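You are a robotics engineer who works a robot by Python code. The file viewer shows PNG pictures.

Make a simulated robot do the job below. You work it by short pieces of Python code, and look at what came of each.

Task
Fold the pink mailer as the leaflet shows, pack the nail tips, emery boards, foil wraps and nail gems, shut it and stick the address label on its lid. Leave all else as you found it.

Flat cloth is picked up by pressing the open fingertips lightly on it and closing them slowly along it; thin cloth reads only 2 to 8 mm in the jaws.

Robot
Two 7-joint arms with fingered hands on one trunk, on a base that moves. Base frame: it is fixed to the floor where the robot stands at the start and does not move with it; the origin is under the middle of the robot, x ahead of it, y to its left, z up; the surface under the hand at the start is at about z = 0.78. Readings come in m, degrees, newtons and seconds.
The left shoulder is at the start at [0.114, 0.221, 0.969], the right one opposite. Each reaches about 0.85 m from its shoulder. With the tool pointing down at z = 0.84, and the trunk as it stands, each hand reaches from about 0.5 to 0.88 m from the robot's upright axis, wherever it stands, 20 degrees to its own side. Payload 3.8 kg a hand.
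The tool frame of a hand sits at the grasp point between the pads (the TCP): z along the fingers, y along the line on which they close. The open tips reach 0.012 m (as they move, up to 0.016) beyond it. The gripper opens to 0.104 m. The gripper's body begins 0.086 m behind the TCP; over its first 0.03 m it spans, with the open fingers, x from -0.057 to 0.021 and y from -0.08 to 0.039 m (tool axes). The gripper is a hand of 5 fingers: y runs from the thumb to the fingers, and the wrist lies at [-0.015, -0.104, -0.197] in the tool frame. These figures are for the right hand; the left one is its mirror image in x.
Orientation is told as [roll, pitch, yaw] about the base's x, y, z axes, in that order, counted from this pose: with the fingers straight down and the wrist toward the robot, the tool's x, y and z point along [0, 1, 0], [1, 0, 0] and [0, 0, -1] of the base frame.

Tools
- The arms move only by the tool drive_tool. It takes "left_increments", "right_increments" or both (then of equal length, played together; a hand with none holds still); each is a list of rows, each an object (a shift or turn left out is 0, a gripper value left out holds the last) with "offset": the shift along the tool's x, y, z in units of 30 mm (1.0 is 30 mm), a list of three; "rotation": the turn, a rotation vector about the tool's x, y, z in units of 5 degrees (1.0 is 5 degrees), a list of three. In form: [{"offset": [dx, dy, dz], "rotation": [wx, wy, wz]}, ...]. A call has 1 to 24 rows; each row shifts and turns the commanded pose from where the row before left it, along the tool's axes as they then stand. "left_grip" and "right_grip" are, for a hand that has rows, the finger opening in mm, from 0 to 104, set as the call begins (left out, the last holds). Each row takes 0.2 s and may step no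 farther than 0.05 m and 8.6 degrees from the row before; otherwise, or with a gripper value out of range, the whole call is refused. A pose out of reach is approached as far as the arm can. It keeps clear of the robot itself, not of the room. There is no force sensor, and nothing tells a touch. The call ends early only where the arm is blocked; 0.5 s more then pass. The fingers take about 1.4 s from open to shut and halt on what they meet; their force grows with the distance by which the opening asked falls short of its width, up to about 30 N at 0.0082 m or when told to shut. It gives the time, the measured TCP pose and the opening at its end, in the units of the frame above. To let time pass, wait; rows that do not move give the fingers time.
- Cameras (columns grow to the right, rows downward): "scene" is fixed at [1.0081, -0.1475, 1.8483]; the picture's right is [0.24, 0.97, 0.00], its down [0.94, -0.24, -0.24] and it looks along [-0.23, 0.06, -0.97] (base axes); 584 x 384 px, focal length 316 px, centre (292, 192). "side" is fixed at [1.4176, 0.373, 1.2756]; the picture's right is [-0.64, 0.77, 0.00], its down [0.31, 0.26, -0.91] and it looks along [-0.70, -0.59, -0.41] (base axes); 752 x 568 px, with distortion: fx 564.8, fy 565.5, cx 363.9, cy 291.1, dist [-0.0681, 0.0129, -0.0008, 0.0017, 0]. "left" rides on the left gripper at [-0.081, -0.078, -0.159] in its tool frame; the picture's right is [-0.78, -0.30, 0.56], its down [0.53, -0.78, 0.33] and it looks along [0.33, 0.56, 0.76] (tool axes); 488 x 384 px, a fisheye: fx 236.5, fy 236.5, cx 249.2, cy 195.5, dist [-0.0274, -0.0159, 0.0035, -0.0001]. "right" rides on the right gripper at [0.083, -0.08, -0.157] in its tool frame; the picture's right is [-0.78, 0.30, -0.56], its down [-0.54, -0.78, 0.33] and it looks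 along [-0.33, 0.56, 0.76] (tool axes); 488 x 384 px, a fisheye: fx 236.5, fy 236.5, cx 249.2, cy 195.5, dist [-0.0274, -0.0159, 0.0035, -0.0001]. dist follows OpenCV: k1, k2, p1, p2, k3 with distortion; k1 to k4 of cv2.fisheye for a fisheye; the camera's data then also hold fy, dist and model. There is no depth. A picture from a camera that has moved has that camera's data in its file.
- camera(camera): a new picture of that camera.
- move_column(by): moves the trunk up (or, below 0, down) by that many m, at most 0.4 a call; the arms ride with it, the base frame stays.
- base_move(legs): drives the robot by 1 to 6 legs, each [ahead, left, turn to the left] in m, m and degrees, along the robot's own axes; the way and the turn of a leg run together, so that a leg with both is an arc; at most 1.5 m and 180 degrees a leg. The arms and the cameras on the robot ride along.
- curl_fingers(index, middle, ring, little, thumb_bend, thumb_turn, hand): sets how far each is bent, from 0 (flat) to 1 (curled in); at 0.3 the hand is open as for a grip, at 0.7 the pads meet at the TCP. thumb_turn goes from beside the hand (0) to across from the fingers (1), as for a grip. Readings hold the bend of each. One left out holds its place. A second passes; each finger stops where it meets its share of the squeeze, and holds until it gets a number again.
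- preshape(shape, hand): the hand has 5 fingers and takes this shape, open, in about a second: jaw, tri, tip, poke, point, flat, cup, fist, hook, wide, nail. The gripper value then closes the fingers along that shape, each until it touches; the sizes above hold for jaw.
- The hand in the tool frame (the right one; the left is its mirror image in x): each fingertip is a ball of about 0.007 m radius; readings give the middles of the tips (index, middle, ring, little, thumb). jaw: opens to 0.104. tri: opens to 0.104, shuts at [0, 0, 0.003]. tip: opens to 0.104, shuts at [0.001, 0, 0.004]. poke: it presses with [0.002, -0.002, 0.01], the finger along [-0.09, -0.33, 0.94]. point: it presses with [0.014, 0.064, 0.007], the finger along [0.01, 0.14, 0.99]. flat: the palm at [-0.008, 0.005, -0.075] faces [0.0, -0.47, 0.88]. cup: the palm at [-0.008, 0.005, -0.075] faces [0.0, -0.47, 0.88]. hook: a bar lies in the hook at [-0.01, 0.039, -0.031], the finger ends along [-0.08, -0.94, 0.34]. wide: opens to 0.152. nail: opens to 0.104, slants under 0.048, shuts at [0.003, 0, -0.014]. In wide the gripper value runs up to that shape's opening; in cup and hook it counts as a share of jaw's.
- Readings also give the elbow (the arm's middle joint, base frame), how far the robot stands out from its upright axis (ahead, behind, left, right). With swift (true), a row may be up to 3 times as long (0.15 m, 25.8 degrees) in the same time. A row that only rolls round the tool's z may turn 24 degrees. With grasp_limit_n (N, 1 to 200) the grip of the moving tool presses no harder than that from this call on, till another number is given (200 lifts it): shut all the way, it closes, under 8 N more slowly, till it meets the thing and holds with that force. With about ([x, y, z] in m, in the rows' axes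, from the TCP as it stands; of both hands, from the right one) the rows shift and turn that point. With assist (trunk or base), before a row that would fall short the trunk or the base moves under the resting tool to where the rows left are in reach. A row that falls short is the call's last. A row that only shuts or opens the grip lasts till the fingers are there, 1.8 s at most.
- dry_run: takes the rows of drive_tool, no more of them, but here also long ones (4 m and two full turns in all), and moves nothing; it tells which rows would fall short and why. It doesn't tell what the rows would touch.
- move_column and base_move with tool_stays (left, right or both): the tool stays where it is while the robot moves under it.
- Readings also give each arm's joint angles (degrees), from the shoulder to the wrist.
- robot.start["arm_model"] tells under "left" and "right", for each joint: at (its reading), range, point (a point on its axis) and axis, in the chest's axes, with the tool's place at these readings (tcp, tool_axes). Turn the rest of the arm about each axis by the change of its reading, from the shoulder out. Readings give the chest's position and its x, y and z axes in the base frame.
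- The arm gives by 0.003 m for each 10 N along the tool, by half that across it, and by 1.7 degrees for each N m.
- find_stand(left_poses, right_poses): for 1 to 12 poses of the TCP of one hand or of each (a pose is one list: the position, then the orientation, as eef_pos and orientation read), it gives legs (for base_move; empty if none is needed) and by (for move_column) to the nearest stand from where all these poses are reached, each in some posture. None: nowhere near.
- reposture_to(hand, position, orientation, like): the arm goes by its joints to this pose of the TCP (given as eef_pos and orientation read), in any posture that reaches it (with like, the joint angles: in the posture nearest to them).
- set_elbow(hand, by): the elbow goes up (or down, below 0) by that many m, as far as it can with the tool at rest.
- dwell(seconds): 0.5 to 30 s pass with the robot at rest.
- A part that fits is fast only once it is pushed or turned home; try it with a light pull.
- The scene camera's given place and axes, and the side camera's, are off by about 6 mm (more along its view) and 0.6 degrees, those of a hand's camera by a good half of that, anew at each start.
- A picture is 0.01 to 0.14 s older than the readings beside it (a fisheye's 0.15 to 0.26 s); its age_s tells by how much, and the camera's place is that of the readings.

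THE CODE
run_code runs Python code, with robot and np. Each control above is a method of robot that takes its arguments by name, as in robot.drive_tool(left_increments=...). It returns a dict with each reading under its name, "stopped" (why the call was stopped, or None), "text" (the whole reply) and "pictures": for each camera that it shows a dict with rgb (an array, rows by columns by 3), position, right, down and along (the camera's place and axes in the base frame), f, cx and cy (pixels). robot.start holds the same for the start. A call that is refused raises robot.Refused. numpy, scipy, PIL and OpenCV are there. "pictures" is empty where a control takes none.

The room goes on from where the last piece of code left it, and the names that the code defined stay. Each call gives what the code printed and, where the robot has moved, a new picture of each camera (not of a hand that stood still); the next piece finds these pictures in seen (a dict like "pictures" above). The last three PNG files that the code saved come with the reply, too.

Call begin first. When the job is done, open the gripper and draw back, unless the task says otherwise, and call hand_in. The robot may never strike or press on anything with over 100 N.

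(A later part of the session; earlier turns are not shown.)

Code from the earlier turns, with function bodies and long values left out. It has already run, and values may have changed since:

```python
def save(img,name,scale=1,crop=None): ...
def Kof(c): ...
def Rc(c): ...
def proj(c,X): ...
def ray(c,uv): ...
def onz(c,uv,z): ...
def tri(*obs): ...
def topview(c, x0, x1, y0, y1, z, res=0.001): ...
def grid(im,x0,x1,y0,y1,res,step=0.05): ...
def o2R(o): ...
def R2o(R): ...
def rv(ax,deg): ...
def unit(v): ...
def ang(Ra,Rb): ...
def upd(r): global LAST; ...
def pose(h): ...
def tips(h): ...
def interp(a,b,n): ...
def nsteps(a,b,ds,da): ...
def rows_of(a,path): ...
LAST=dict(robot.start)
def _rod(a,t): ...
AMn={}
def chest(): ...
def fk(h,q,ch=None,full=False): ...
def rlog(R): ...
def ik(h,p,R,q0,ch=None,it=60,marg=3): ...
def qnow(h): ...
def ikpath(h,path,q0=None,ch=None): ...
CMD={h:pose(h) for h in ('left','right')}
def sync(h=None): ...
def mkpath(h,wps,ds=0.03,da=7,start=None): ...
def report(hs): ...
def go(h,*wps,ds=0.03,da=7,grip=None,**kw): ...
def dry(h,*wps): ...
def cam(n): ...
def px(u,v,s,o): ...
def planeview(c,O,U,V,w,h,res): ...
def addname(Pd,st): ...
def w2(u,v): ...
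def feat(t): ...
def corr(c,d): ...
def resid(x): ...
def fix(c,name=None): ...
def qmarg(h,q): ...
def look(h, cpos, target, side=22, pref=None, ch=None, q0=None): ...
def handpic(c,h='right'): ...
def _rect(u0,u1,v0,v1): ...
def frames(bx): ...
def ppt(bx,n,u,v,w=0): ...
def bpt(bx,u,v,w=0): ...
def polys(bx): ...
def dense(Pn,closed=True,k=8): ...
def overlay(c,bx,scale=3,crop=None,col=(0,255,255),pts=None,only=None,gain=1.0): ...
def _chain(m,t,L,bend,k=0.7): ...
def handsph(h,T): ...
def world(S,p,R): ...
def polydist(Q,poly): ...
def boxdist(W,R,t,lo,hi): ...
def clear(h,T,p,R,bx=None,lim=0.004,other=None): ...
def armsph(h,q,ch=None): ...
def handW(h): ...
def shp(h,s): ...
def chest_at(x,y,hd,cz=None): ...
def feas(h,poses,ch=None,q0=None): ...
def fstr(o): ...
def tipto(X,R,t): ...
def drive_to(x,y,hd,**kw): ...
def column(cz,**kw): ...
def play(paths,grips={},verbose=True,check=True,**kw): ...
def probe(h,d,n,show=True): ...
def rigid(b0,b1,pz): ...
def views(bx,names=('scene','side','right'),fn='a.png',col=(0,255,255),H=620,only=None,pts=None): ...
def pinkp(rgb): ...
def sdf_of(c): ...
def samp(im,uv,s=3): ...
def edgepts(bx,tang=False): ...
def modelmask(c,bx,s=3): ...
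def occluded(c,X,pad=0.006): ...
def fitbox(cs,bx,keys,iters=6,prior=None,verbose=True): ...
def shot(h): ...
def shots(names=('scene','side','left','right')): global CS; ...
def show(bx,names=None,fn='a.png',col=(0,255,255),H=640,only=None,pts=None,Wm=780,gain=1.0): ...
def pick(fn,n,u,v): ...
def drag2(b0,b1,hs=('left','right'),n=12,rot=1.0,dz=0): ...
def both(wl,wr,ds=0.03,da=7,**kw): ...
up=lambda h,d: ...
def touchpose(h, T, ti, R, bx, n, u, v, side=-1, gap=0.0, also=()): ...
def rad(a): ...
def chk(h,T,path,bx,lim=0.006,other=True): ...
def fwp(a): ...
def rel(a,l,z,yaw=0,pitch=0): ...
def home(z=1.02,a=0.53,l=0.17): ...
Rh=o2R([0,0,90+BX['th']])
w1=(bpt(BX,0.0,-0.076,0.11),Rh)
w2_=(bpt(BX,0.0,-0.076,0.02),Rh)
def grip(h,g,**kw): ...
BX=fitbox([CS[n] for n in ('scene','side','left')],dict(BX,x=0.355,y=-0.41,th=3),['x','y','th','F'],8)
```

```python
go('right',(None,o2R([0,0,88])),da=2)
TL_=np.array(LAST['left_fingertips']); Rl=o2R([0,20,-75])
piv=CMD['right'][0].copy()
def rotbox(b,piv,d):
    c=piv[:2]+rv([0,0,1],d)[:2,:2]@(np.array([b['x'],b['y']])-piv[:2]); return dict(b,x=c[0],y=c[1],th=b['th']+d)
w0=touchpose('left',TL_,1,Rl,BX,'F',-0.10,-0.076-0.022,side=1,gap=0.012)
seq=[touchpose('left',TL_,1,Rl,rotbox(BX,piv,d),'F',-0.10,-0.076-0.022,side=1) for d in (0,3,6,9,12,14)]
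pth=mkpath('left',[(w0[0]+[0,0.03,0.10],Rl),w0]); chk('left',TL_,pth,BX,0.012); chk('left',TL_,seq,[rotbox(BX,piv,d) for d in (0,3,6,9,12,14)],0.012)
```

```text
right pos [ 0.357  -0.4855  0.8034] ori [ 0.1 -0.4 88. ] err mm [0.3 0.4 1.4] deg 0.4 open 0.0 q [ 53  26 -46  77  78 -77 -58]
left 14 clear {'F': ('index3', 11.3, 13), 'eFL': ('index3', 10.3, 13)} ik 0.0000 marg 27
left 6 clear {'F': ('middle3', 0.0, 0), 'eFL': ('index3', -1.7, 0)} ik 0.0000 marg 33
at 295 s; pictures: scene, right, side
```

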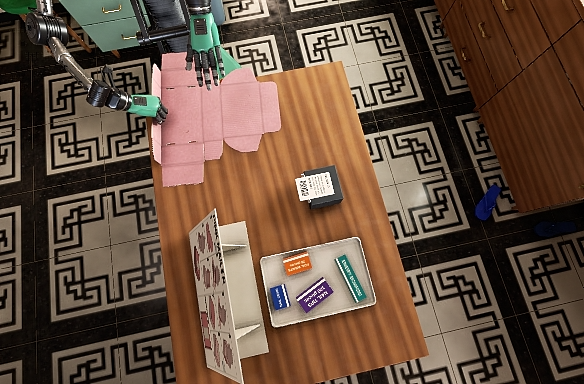

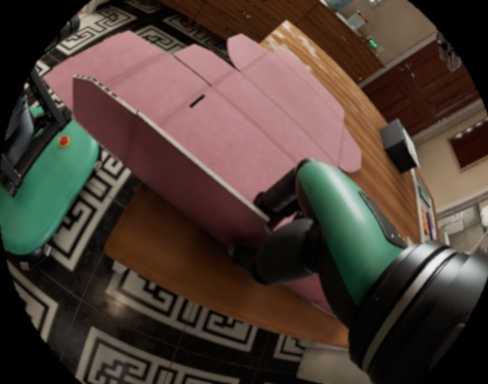

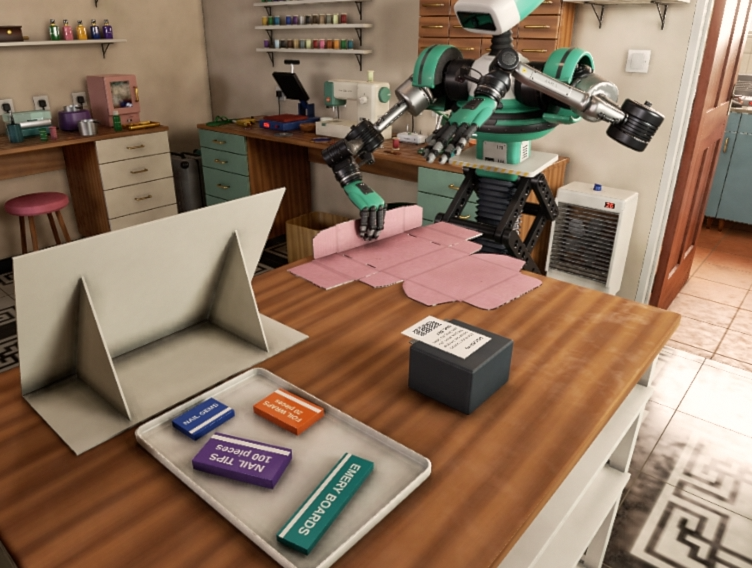

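```python
play({'left':pth}); play({'left':mkpath('left',seq,0.004)})
go('left',(CMD['left'][0]+[0,0.03,0.01],None),(CMD['left'][0]+[0,0.06,0.12],None))
shots(); BX=fitbox([CS[n] for n in ('scene','side','left')],rotbox(BX,piv,10),['x','y','th','F'],8); show(BX,('scene','left'))
```

```text
left pos [ 0.2228 -0.3545  0.8219] ori [ -0.2  20.6 -74.9] err mm [-1.3  0.1 -0.8] deg 0.7 open 0.0 q [ 64  40 -71 112  67 -79  -8]
  left pos [ 0.2189 -0.3874  0.8238] ori [  0.   20.4 -74.6] err mm [-1.4  2.9  1.4] deg 0.6 open 0.096 q [ 64  34 -72 110  65 -81  -5]
  left pos [ 0.218  -0.33    0.9442] ori [  0.1  20.3 -75.1] err mm [-2.3  0.3  1.8] deg 0.3 open 0.096 q [ 73  43 -61 118  81 -91  -6]
fit x=0.3575 y=-0.4118 th=-2.8(0) F=81.7(1) | n [253, 299, 165] med 0.94
at 303 s; pictures: scene, left, side, a.png
```

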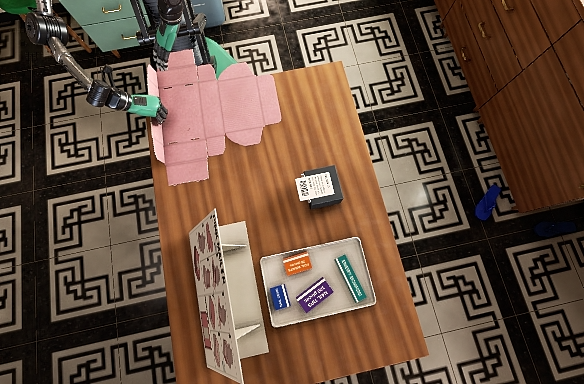

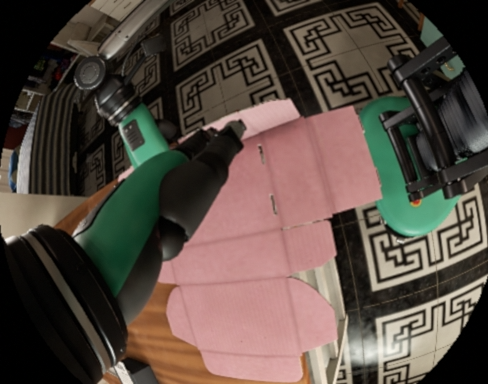

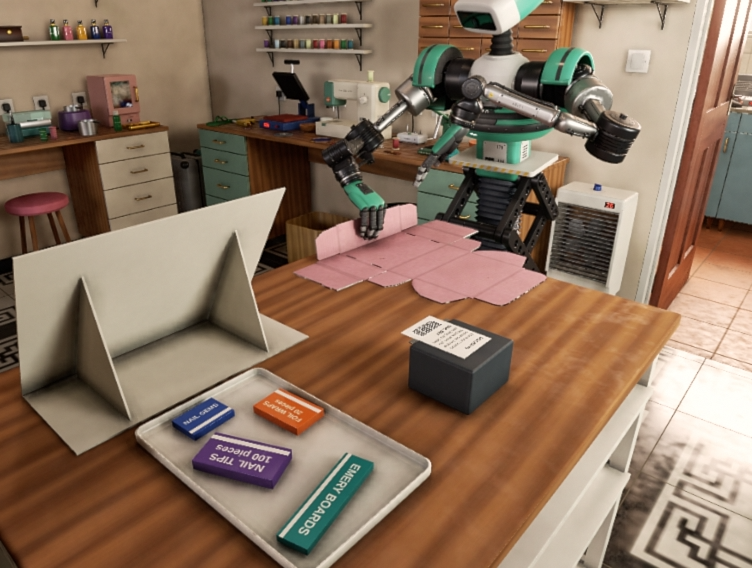

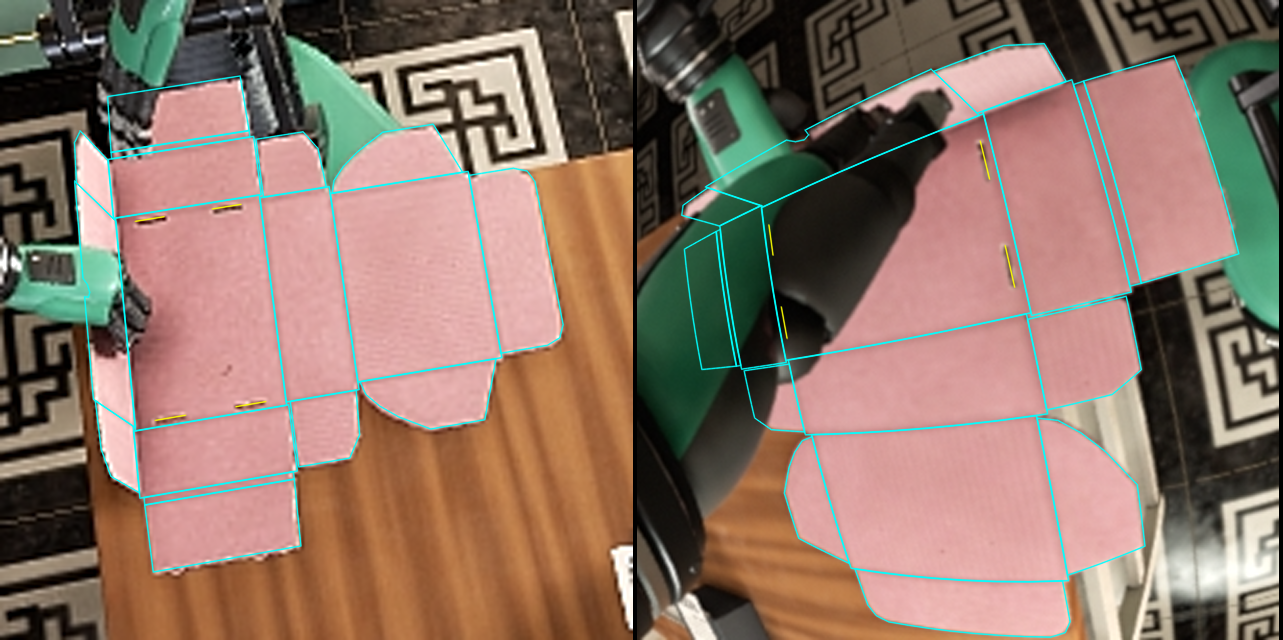

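```python
grip('right',66,grasp_limit_n=200); upd(robot.dwell(seconds=0.5))
shots(); BX=fitbox([CS[n] for n in ('scene','side','left')],BX,['x','y','th','F'],5)
TRh=np.array(LAST['right_fingertips']); Rh=o2R([0,2.0,90+BX['th']])
ph=bpt(BX,0.0,-0.0865,0)-Rh@TRh[4]; zf=(Rh@TRh[:2].T)[2].mean(); ph[2]=0.790-zf
print((ph+TRh@Rh.T)[:,2], clear('right',TRh,ph,Rh,bx=dict(BX,K=128),lim=0.02))
go('right',(ph+[0,0,0.006],Rh),ds=0.008); go('right',(ph+[0,0,-0.008],Rh),ds=0.005); print(tips('right'),LAST['right_fingertips'])
def kwp(a):
    u=np.interp(a,[8,14,20,28,36,45,60],[-0.138,-0.10,-0.07,-0.05,-0.03,-0.015,0]); v=np.interp(a,[8,14,20,28,36,45,60,128],[0.20,0.195,0.185,0.165,0.145,0.135,0.132,0.128])
    R=o2R([0,np.interp(a,[0,30,70,128],[-36,-28,-20,5]),np.interp(a,[8,60],[-45,-82])])
    return touchpose('left',TL_,1,R,dict(BX,K=a),'K',u,v,also=('lid','dL','eKL','T'))
KA=list(range(-8,40,2))+list(range(40,130,4)); KW=[kwp(a) for a in KA]
pre=mkpath('left',[(KW[0][0]+[-0.09,0.05,0.14],KW[0][1]),(KW[0][0]+[-0.09,0.05,0.0],KW[0][1]),KW[0]],0.02)
chk('left',TL_,pre,BX,0.012); 
for st in ((-0.185,-0.416,0,1.16),(-0.185,-0.416,0,1.25),(-0.185,-0.5,0,1.2)):
    ch=chest_at(*st); print(st,fstr(feas('left',[pre[-8],KW[0],KW[12],KW[26],KW[-1]],ch,qnow('left'))),fstr(feas('right',[CMD['right']],ch,qnow('right')))[:20])
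for a,w in list(zip(KA,KW))[::4]: print(a,clear('left',TL_,*w,bx=dict(BX,K=a),lim=0.010,other=handW('right')))
```

```text
right opening 0.0657 [[0.0048, 0.04, 0.004], [-0.0108, 0.039, 0.0037], [-0.0278, 0.0389, -0.0004], [-0.0429, 0.0415, -0.0128], [0.0, -0.0404, 0.0028]]
fit x=0.3578 y=-0.4118 th=-2.9(0) F=81.5(1) | n [258, 293, 165] med 0.96
[0.7898 0.7902 0.7943 0.8065 0.7938] {'base': ('index3', -0.2), 'F': ('thumb1', -12.3), 'K': ('middle1', 10.0), 'lid': ('palm', 6.2), 'T': ('wrist', 6.2), 'table': ('index3', 2.8)}
  right pos [ 0.356  -0.4579  0.8004] ori [ 0.1  1.8 86.9] err mm [ 0.5 -0.1 -0.8] deg 0.3 open 0.0659 q [ 55  22 -48  76  74 -76 -53]
  right pos [ 0.356  -0.4562  0.7955] ori [ 0.   1.2 87. ] err mm [0.5 1.6 8.3] deg 0.8 open 0.0657 q [ 54  22 -48  75  74 -75 -54]
[[ 0.3533 -0.4161  0.7907]
 [ 0.3691 -0.4185  0.7911]
 [ 0.3858 -0.4188  0.7951]
 [ 0.401  -0.4156  0.8074]
 [ 0.3539 -0.4966  0.7935]] [[0.0048, 0.04, 0.004], [-0.0111, 0.0384, 0.0036], [-0.0278, 0.0389, -0.0004], [-0.0428, 0.0426, -0.0128], [0.0, -0.0404, 0.0028]]
left 28 clear {} ik 0.1629 marg 3
(-0.185, -0.416, 0, 1.16) err 0.165 marg 3 q [ 100  120 -144  118  161  -31 -124] [ 61  46 -61  87  90 -69 -52] err 0.000 marg 42 q 
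(-0.185, -0.416, 0, 1.25) err 0.000 marg 43 q [  6  64 -78  73  38  55   8] [  73   36 -102   64  -60   48  109] err 0.000 marg 33 q 
(-0.185, -0.5, 0, 1.2) err 0.196 marg 3 q [ 101  118 -144  106  161  -38 -124] [ 51  46 -52  74  91 -72 -68] err 0.000 marg 30 q 
-8 {'dL': ('little2', -0.0)}
0 {'dL': ('ring1', -0.0)}
8 {'dL': ('ring1', -0.0)}
16 {'lid': ('middle3', 0.5), 'dL': ('index3', -0.0)}
24 {'lid': ('index3', 0.0), 'dL': ('thumb3', 6.8)}
32 {'K': ('index3', 0.3), 'lid': ('index3', -0.0)}
40 {'K': ('middle3', 0.0), 'lid': ('middle3', 3.5)}
56 {'K': ('middle3', -0.0), 'lid': ('middle3', 9.4)}
72 {'K': ('middle3', 0.0)}
88 {'K': ('middle3', -0.0)}
104 {'K': ('middle3', 0.0)}
120 {'K': ('middle3', 0.0)}
at 307 s; pictures: scene, right, side
```

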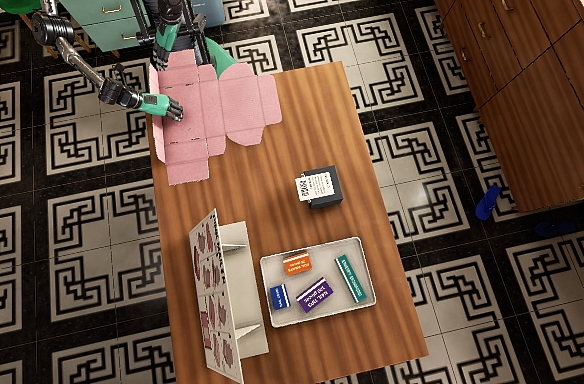

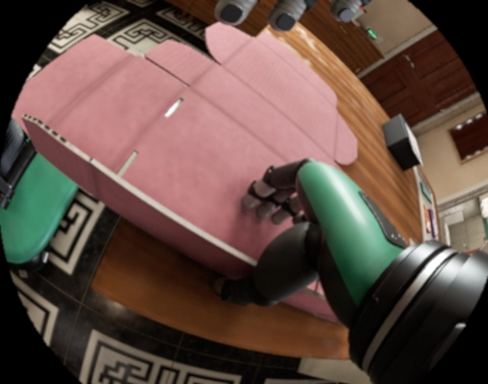

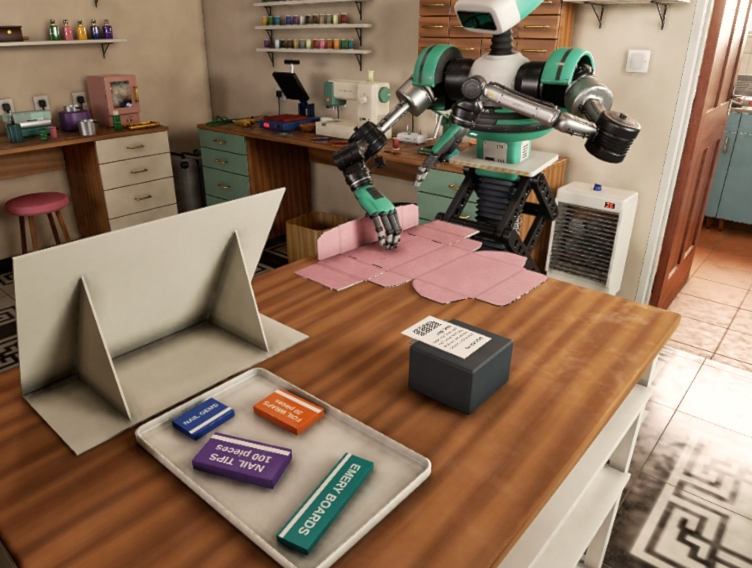

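```python
rng=np.random.default_rng(0)
def solutions(h,p,R,ch,n=14):
    m=AMn[h]; out=[]
    for i in range(n):
        q0=np.radians([rng.uniform(0,90),rng.uniform(10,70),rng.uniform(-90,30),rng.uniform(60,120),rng.uniform(-140,140),rng.uniform(-80,80),rng.uniform(-120,120)])
        q,a,b=ik(h,p,R,q0,ch,it=50)
        if a+b*0.004<0.001 and q[1]<np.radians(95): out.append(q)
    return out
def track(h,path,q,ch):
    qs=[];e=0
    for p,R in path:
        q,a,b=ik(h,p,R,q,ch,it=25); qs.append(q); e=max(e,a+b*0.004)
        if e>0.004: break
    qs=np.array(qs); return e,qs,min(qmarg(h,q) for q in qs)
def bestposture(h,path,ch,n=14):
    best=[]
    for q in solutions(h,*path[0],ch,n):
        e,qs,mg=track(h,path,q,ch)
        if e<0.002: best.append((mg,qs))
    best.sort(key=lambda t:-t[0]); return best
D_=lambda q:np.round(np.degrees(q)).astype(int)
pth=[pre[-8]]+KW[::3]+KW[-1:]
for st in ((-0.185,-0.416,0,1.16),(-0.185,-0.416,0,1.25),(-0.2,-0.33,-10,1.16),(-0.2,-0.30,-15,1.2),(-0.2,-0.25,-20,1.1)):
    ch=chest_at(*st); b=bestposture('left',pth,ch); print(st,fstr(feas('right',[CMD['right']],ch,qnow('right')))[:20])
    for mg,qs in b[:3]: print('   %.0f'%mg,D_(qs[0]),D_(qs[6]),D_(qs[-1]),'min|j6| %d'%np.abs(D_(qs)[:,5]).min())
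```

```text
(-0.185, -0.416, 0, 1.16) err 0.000 marg 42 q 
   38 [ 24  85 -94 100  48  54  -2] [ 37  77 -74  99   5  28  48] [ 79  49 -86  87 -76  58 127] min|j6| 28
   33 [-33  10  32 100 -73  71  74] [ -9  38   4  99 -75  53  98] [ 66  47 -68  87 -86  66 128] min|j6| 52
   32 [ -34   13   30  100  110  -69 -107] [ -7  25  13  99  92 -65 -80] [ 53  42 -49  87  83 -75 -52] min|j6| 61
(-0.185, -0.416, 0, 1.25) err 0.000 marg 33 q 
   21 [ -23   10   29   73  103  -74 -118] [ -1  19   9  72  91 -66 -97] [ 42  28 -44  64  75 -72 -67] min|j6| 63
   21 [ -22    8   32   73   99  -76 -118] [ -1  19   9  72  91 -66 -97] [ 42  28 -44  64  75 -72 -67] min|j6| 63
   21 [ -20    6   35   73   95  -79 -118] [ -1  18  10  72  90 -66 -97] [ 42  28 -44  64  75 -72 -67] min|j6| 64
(-0.2, -0.33, -10, 1.16) err 0.000 marg 36 q 
   29 [  7  83 -84 110  66  55 -23] [ 25  80 -66 109  38  18  17] [ 80  53 -89  93 -80  52 139] min|j6| 17
   29 [-28  81 -46 110  60  50 -20] [ 14  79 -55 109  31  17  22] [ 80  53 -88  93 -81  52 140] min|j6| 17
   19 [-40  -4  32 109 -76  65  72] [-20  34   7 109 -83  41 105] [ 59  49 -60  93 -94  65 140] min|j6| 40
(-0.2, -0.3, -15, 1.2) err 0.005 marg 13 q 
   32 [  4  74 -86 102  71  58 -27] [ 20  75 -68 103  52  21   2] [ 75  52 -93  89 -81  45 140] min|j6| 18
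   32 [ -7  73 -74 102  68  55 -25] [ 16  74 -65 103  50  20   3] [ 75  52 -93  89 -81  45 140] min|j6| 18
   32 [-14  72 -65 102  66  53 -24] [ 14  74 -62 103  49  20   4] [ 75  52 -93  89 -81  45 140] min|j6| 17
(-0.2, -0.25, -20, 1.1) err 0.000 marg 30 q 
   9 [ -5  88 -78 129  79  65 -43] [ 12  96 -54 131  95  25 -33] [ 84  63 -80 108 -89  56 159] min|j6| 7
   9 [ -57  -12   24  129  112  -52 -114] [-28  19  19 131  78 -44 -57] [ 51  52 -38 108  76 -75 -23] min|j6| 33
   8 [ -58  -12   24  129  112  -52 -114] [-28  19  19 131  78 -44 -57] [ 51  52 -38 108  76 -75 -23] min|j6| 33
at 307 s; pictures: none, as the robot has not moved
```

```python
pu=(KW[0][0]+[-0.07,0.05,0.14],KW[0][1]); print(pu[0],CMD['left'][0])
mid=(np.array([0.2,-0.12,0.93]),o2R([0,-5,-50]))
go('left',mid)
r=upd(robot.set_elbow(hand='left',by=-0.15)); report(['left']); print(LAST['left_elbow'])
pre=mkpath('left',[pu,(KW[0][0]+[-0.07,0.05,0.0],KW[0][1]),KW[0]],0.02)
chk('left',TL_,pre,BX,0.012)
print(robot.dry_run(left_increments=rows_of(CMD['left'],pre[3::4]+KW[::4]+KW[-1:]))['text'])
```

```text
[ 0.0994 -0.1148  0.8067] [ 0.2203 -0.3303  0.9424]
  left pos [ 0.1969 -0.1193  0.9312] ori [  0.2  -5.  -50. ] err mm [-3.1  0.7  1.2] deg 0.2 open 0.096 q [ 54 108 -59 129 120 -38 -41]
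  left pos [ 0.1968 -0.1193  0.9311] ori [  0.2  -4.8 -50.1] err mm [-3.2  0.7  1.1] deg 0.3 open 0.096 q [ 149  114 -139  129   95  -65  -31]
[-0.1815, 0.0765, 1.0593]
left 20 clear {} ik 0.1624 marg 3
left hand would fall short: row 3, 4, 5, 6, 7, 8, 9, 10, 11, 12, 13, 14, 15, 16, 17, 18 (row 3: joint 2, 3 at its end (1 is at the shoulder); short by 0.068 m and 0.0 degrees; another posture of the arm reaches the last pose; with assist the robot looks for a place from which the rows are in reach)
left fingertips at the last pose, as now bent (base frame): [[0.335, -0.355, 0.835], [0.357, -0.359, 0.825], [0.377, -0.347, 0.83], [0.396, -0.326, 0.848], [0.301, -0.321, 0.861]]
at 312 s; pictures: scene, right, left, side
```

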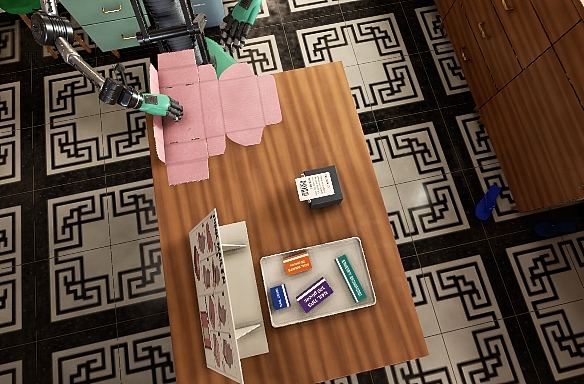

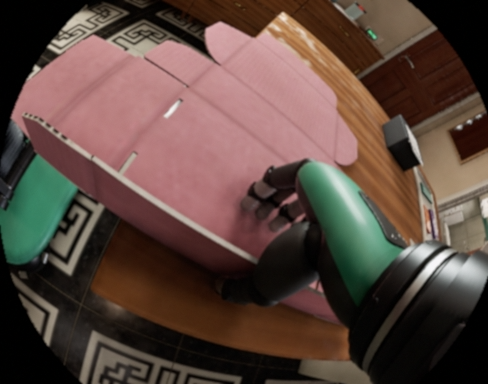

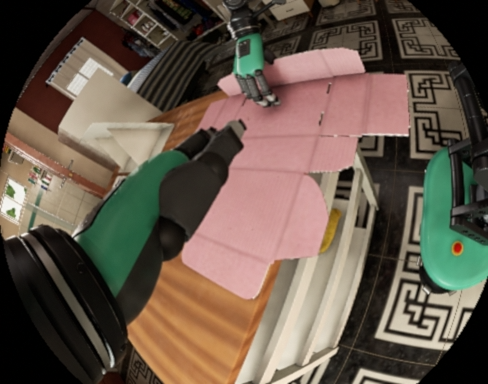

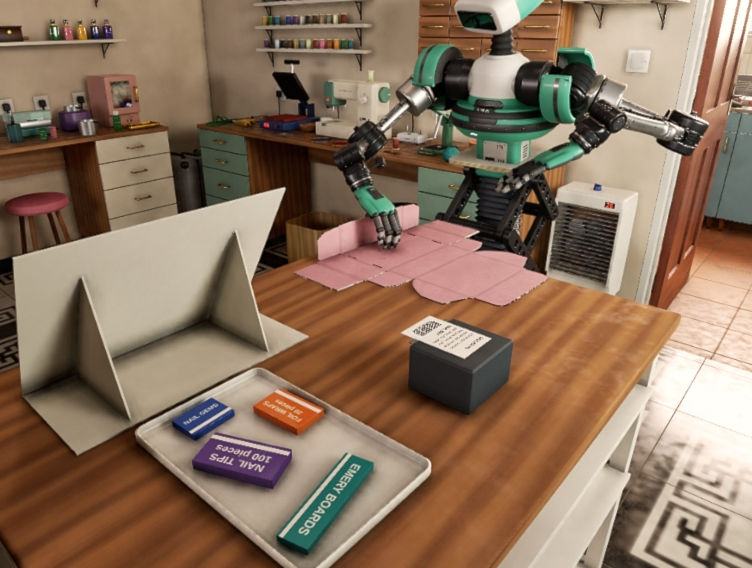

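```python
r=upd(robot.set_elbow(hand='left',by=0.12)); report(['left']); print(LAST['left_elbow'])
go('left',([0.26,-0.22,0.93],o2R([0,0,-45])),check=False); print(LAST['left_elbow'])
r=upd(robot.set_elbow(hand='left',by=-0.2)); report(['left']); print(LAST['left_elbow'])
```

```text
left pos [ 0.1967 -0.1197  0.9312] ori [  0.3  -4.9 -50.1] err mm [-3.3  0.3  1.2] deg 0.3 open 0.096 q [ 75 105 -77 129 113 -43 -37]
[-0.1751, 0.0928, 1.1766]
  left pos [ 0.2569 -0.2174  0.9301] ori [ -0.1  -0.1 -45.4] err mm [-3.1  2.6  0.1] deg 0.4 open 0.096 q [ 74  79 -70 126  84 -53   2]
[-0.054, 0.083, 1.1297]
  left pos [ 0.2572 -0.2173  0.93  ] ori [  0.1  -0.1 -45.1] err mm [-2.8  2.7  0. ] deg 0.2 open 0.096 q [ 22  37  -2 127  60 -93 -12]
[-0.048, -0.0211, 0.9333]
at 319 s; pictures: scene, left, side
```

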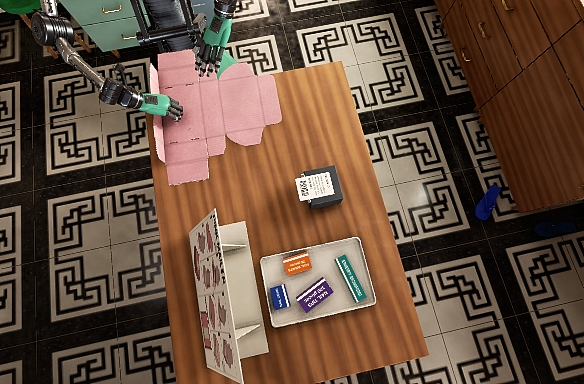

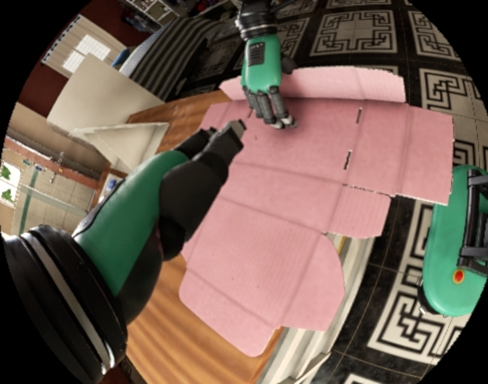

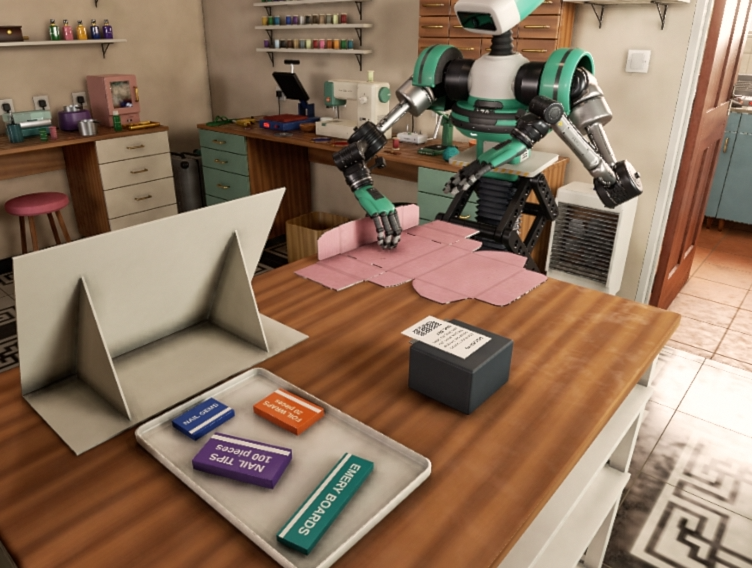

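```python
CMD['left']=(CMD['left'][0]+[-0.0026,0.001,0.0007],CMD['left'][1])
pre=mkpath('left',[(pu[0]+[0.03,0,0.04],pu[1]),pu,(KW[0][0]+[-0.07,0.05,0.0],KW[0][1]),KW[0]],0.02)
chk('left',TL_,pre,BX,0.012)
print(robot.dry_run(left_increments=rows_of(CMD['left'],pre[2::3]+KW[::4]+KW[-1:]))['text'])
```

```text
left 25 clear {} ik 0.0000 marg 9
every row is in reach
left fingertips at the last pose, as now bent (base frame): [[0.337, -0.356, 0.834], [0.359, -0.363, 0.827], [0.38, -0.348, 0.829], [0.399, -0.327, 0.847], [0.303, -0.322, 0.86]]
at 319 s; pictures: scene, side
```

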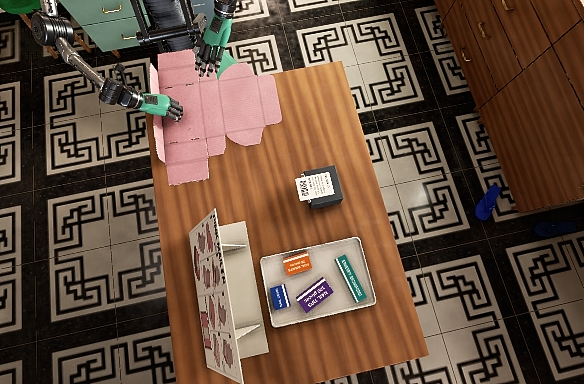

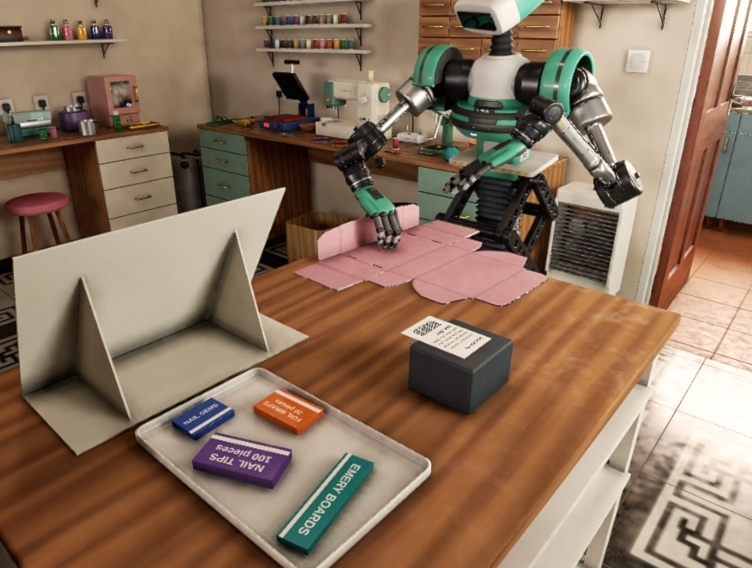

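```python
play({'left':pre}); print(tips('left'))
KD=dict(zip(KA,KW))
play({'left':[KD[a] for a in range(-6,11,2)]}); report(['right'])
shots(); B1=fitbox([CS[n] for n in ('scene','side')],dict(BX,K=5,lid=3,dL=5),['x','y','th','K','lid','dL'],6); show(B1,('scene','side'))
```

```text
left pos [ 0.1696 -0.1646  0.6662] ori [  0.  -35.8 -45. ] err mm [ 0.2  0.2 -0.5] deg 0.2 open 0.096 q [ -21   12   20   95  101  -62 -101]
[[ 0.2063 -0.2177  0.7427]
 [ 0.23   -0.2108  0.7451]
 [ 0.2378 -0.1884  0.7364]
 [ 0.236  -0.1542  0.7395]
 [ 0.1537 -0.2068  0.7371]]
  left pos [ 0.1812 -0.1584  0.7206] ori [  0.1 -33.1 -46.7] err mm [ 0.3  1.  -0.8] deg 0.3 open 0.096 q [-23  17  21 106  96 -61 -88]
  right pos [ 0.3568 -0.4549  0.7951] ori [ 0.   1.1 87. ] err mm [1.3 2.9 7.9] deg 0.9 open 0.0595 q [ 54  22 -48  75  75 -74 -54]
fit x=0.3596 y=-0.4079 th=-3.3(0) K=6.3(0) lid=4.9(1) dL=21.1(2) | n [268, 267] med 0.91
at 327 s; pictures: scene, left, side, a.png
```

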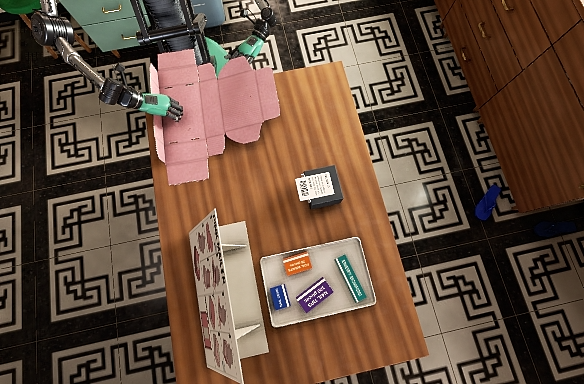

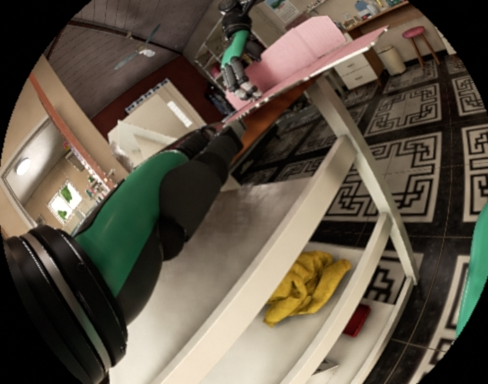

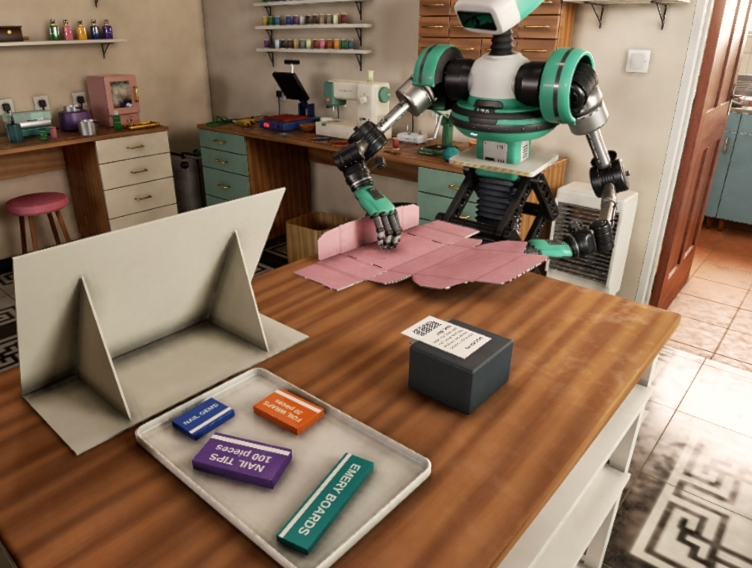

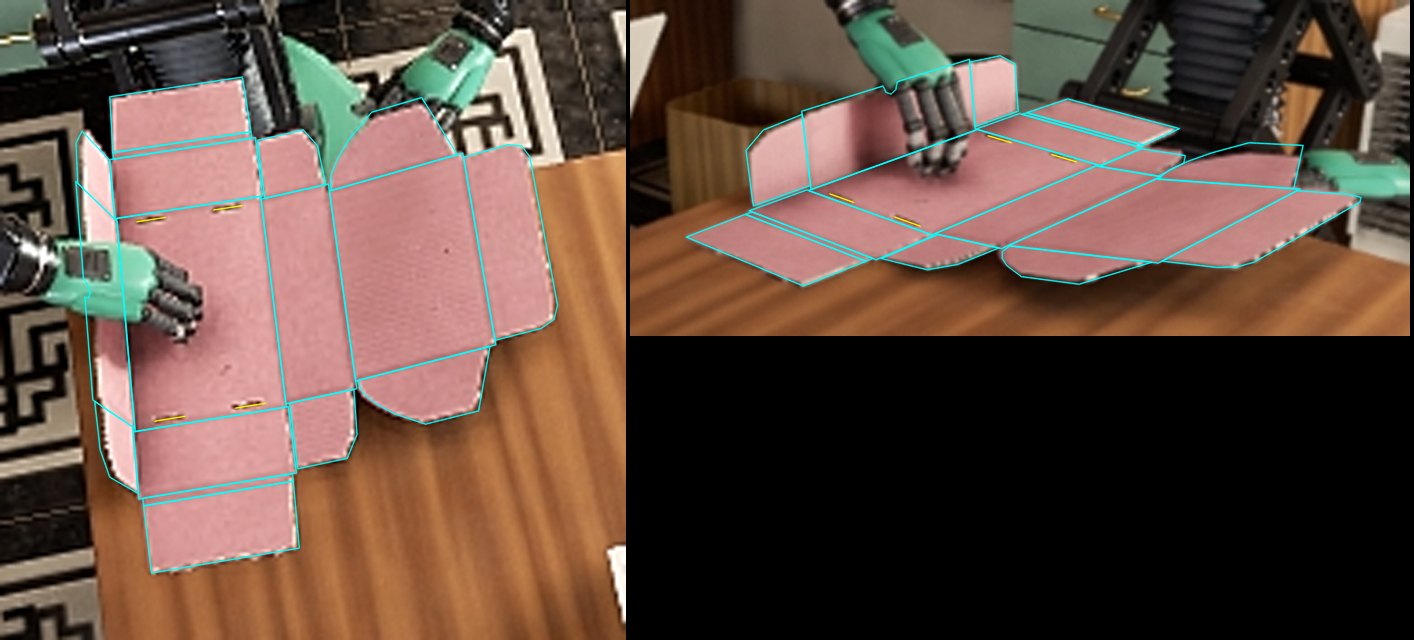

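```python
print(LAST['right_fingertips'])
play({'left':[KD[a] for a in KA if 10<a<=30]}); report(['right']); print(LAST['right_fingertips'],LAST['left_fingertips'][:3])
shots(); B1=fitbox([CS[n] for n in ('scene','side')],dict(B1,K=24,lid=8,dL=3),['x','y','th','rx','K','lid','dL'],6)
play({'left':[KD[a] for a in KA if 30<a<=52]}); report(['right']); print(LAST['right_fingertips'],LAST['left_fingertips'][:3])
shots(); B1=fitbox([CS[n] for n in ('scene','side')],dict(B1,K=48,lid=0,dL=3),['x','y','th','rx','K','lid','dL'],8); show(B1,('scene','side'))
```

```text
[[0.0063, 0.0364, 0.0032], [-0.0109, 0.0369, 0.0029], [-0.0284, 0.0317, 0.0], [-0.0421, 0.0318, -0.0118], [-0.001, -0.0406, 0.0024]]
  left pos [ 0.2694 -0.1866  0.747 ] ori [  0.  -27.9 -61. ] err mm [-0.   2.1 -2.9] deg 0.4 open 0.096 q [  1  28   7  95  91 -68 -78]
  right pos [ 0.3569 -0.4548  0.7955] ori [-0.2  0.9 86.9] err mm [1.4 3.  8.3] deg 1.1 open 0.0594 q [ 54  22 -48  75  75 -74 -54]
[[0.0063, 0.0364, 0.0032], [-0.0109, 0.0369, 0.0029], [-0.0284, 0.0317, 0.0], [-0.0421, 0.0318, -0.0118], [-0.001, -0.0406, 0.0024]] [[-0.0125, 0.0957, -0.0243], [0.0107, 0.1038, -0.0153], [0.0314, 0.095, -0.0205]]
fit x=0.3576 y=-0.4075 th=-3.6(0) rx=-1.2(0) K=30.8(1) lid=1.8(1) dL=-2.1(2) | n [249, 315] med 1.02
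  left pos [ 0.3233 -0.2079  0.7585] ori [  0.3 -23.2 -76.9] err mm [-0.3  2.  -4.2] deg 0.7 open 0.096 q [ 24  29  -6  76  89 -81 -83]
  right pos [ 0.3572 -0.4571  0.7956] ori [-0.1  0.7 86.7] err mm [1.7 0.7 8.4] deg 1.4 open 0.0593 q [ 54  23 -48  75  75 -74 -54]
[[0.0064, 0.0349, 0.0025], [-0.0109, 0.0345, 0.0032], [-0.0284, 0.0317, 0.0], [-0.0421, 0.0318, -0.0118], [0.001, -0.0406, 0.0029]] [[-0.0118, 0.0963, -0.0262], [0.0111, 0.1029, -0.0158], [0.0314, 0.095, -0.0205]]
fit x=0.3596 y=-0.4094 th=-5.0(0) rx=2.4(0) K=44.8(1) lid=0.1(1) dL=-1.4(1) | n [247, 253] med 0.91
at 332 s; pictures: scene, left, side, a.png
```

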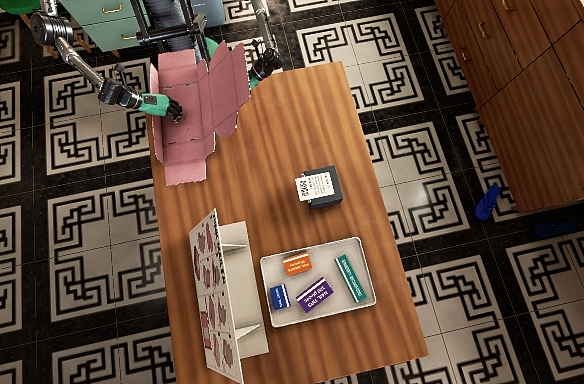

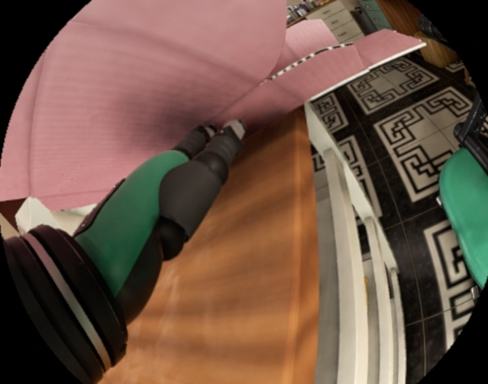

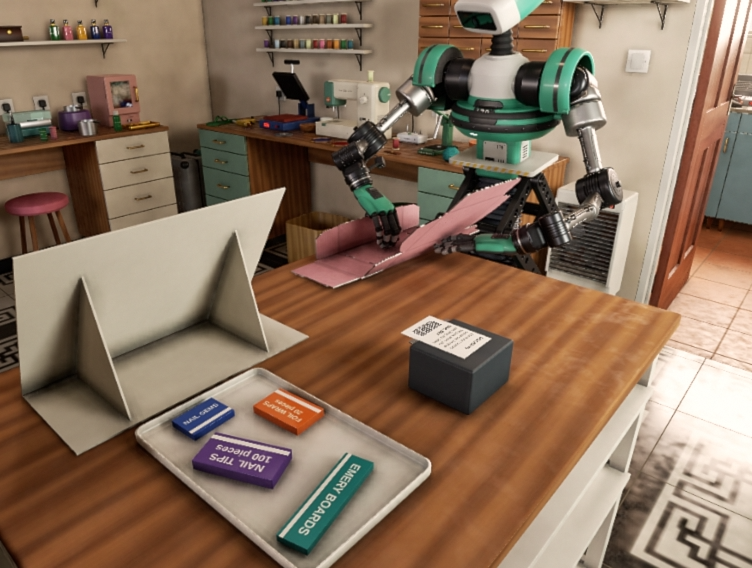

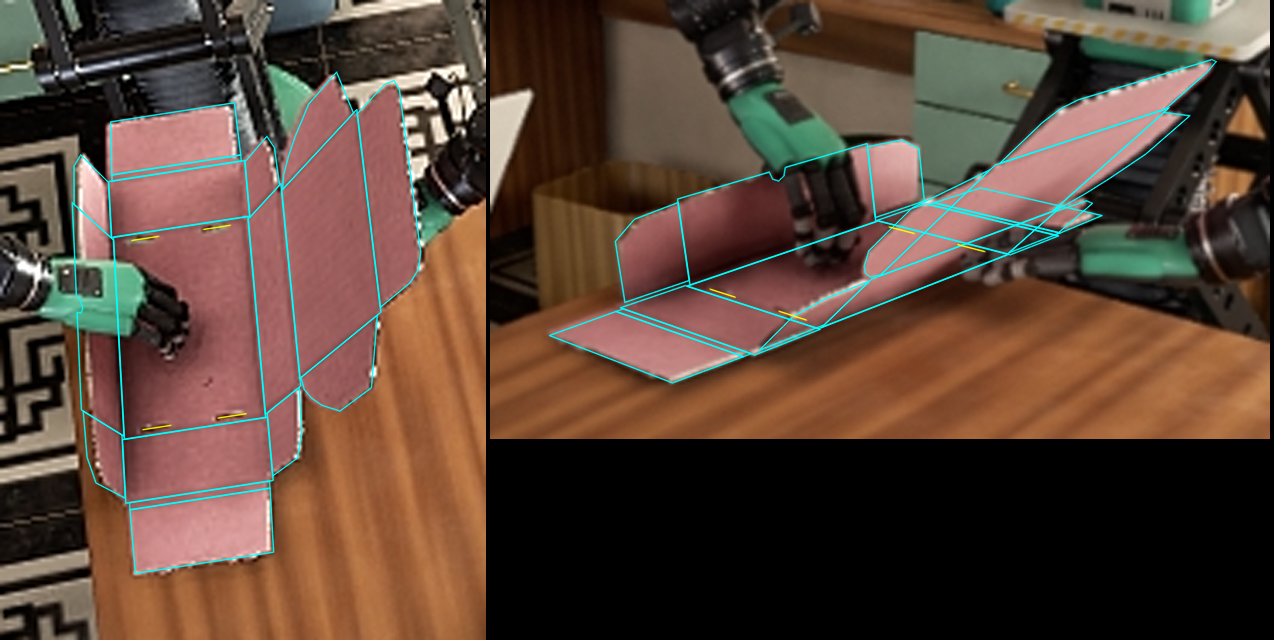

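```python
BX.update(x=0.3590,y=-0.4100,th=-4.0)
KD={a:kwp(a) for a in range(40,141,2)}
play({'left':[KD[a] for a in range(56,101,4)]}); report(['right']); print(LAST['right_fingertips'],LAST['left_fingertips'][:3])
shots(); B1=fitbox([CS[n] for n in ('scene','side')],dict(B1,K=96,lid=0,dL=0,rx=0,F=88),['x','y','th','K','lid','F'],8); show(B1,('scene','side'))
```

```text
left pos [ 0.3388 -0.2342  0.8032] ori [ -0.2  -7.2 -82. ] err mm [ 0.2  1.6 -1.1] deg 0.2 open 0.0 q [ 36  30 -18  82  76 -86 -68]
  right pos [ 0.3578 -0.4573  0.7937] ori [-0.2  1.3 86.6] err mm [2.3 0.5 6.5] deg 0.9 open 0.0593 q [ 54  22 -48  75  75 -74 -54]
[[0.0064, 0.0349, 0.0025], [-0.0109, 0.0345, 0.0032], [-0.0284, 0.0317, 0.0], [-0.0421, 0.0318, -0.0118], [0.001, -0.0406, 0.0029]] [[-0.0115, 0.0976, -0.0253], [0.0123, 0.1055, -0.0229], [0.0324, 0.0933, -0.0197]]
fit x=0.3625 y=-0.4109 th=-4.4(0) K=98.5(1) lid=-0.3(2) F=88.3(1) | n [201, 248] med 0.62
at 335 s; pictures: scene, left, side, a.png
```

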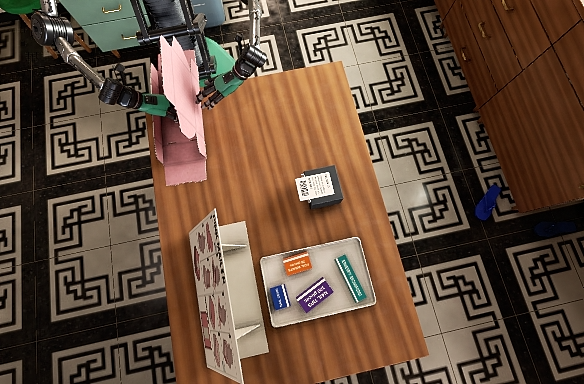

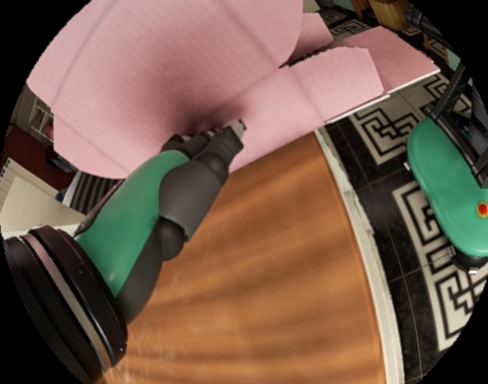

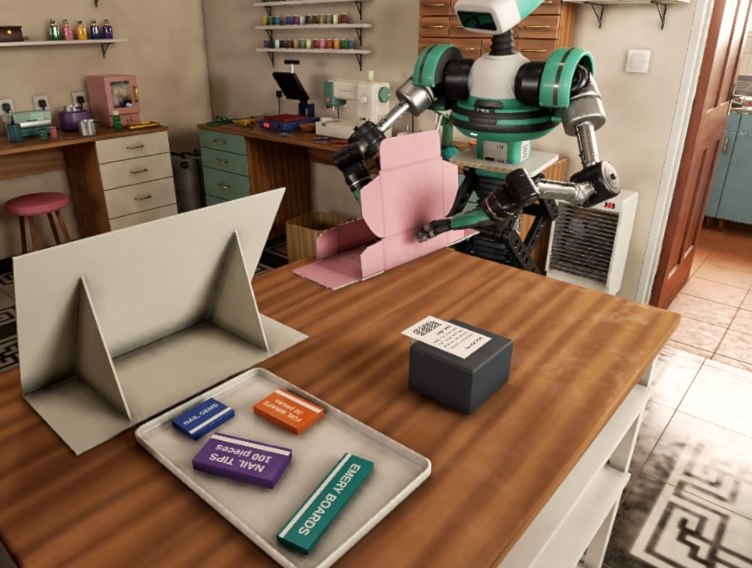

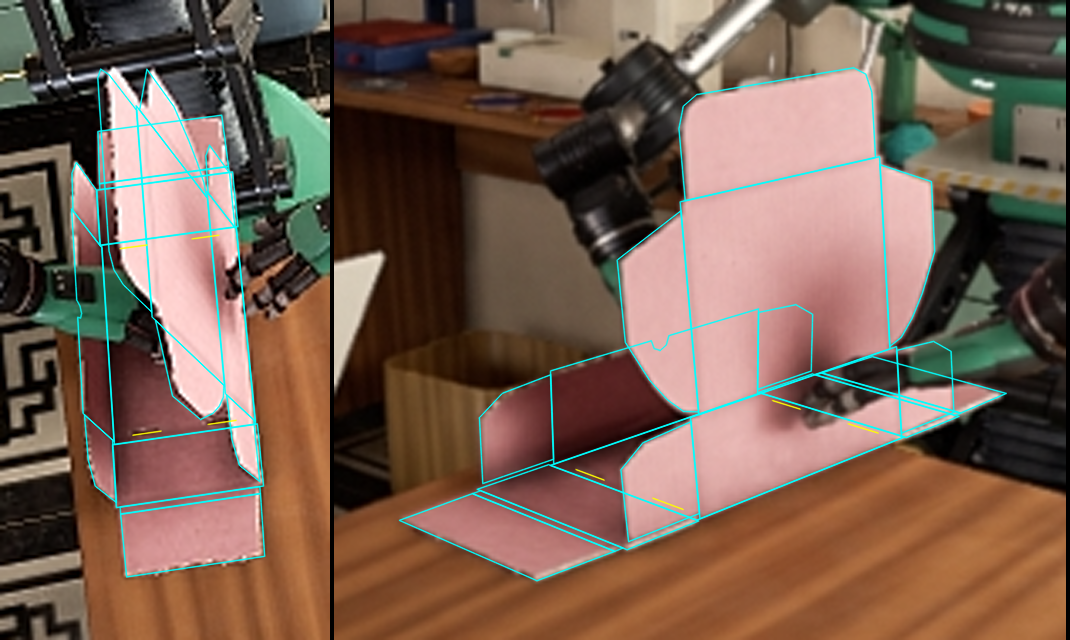

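```python
BX.update(x=0.3615,y=-0.4109,th=-4.4,F=88.3)
KD={a:kwp(a) for a in range(40,141,2)}
play({'left':[KD[a] for a in list(range(104,129,4))]}); report(['right'])
shots(); B1=fitbox([CS[n] for n in ('scene','side')],dict(B1,K=125,lid=0),['x','y','th','K','lid'],8); show(B1,('scene','side'),'b.png')
play({'left':[KD[a] for a in list(range(124,69,-4))]})
shots(); B2=fitbox([CS[n] for n in ('scene','side','left','right')],dict(B1,K=87,lid=0),['x','y','th','K','lid','F'],8); show(B2,('scene','side'))
```

```text
left pos [ 0.3397 -0.2544  0.8195] ori [  0.4   4.3 -81.9] err mm [0.6 2.1 1.4] deg 0.8 open 0.0 q [ 41  29 -25  87  67 -89 -57]
  right pos [ 0.3577 -0.4574  0.7937] ori [-0.2  1.3 86.6] err mm [2.2 0.4 6.5] deg 0.9 open 0.0594 q [ 54  22 -48  75  75 -74 -54]
fit x=0.3622 y=-0.4113 th=-4.6(0) K=127.9(1) lid=-1.6(2) | n [186, 245] med 0.56
  left pos [ 0.3452 -0.2199  0.7778] ori [  0.2 -19.2 -82.2] err mm [ 0.4 -0.4 -1.7] deg 0.2 open 0.0 q [ 34  28 -12  72  86 -85 -82]
fit x=0.3606 y=-0.4123 th=-4.4(0) K=82.1(1) lid=0.2(1) F=89.7(1) | n [238, 223, 112, 137] med 1.00
at 340 s; pictures: scene, left, side, b.png, a.png
```

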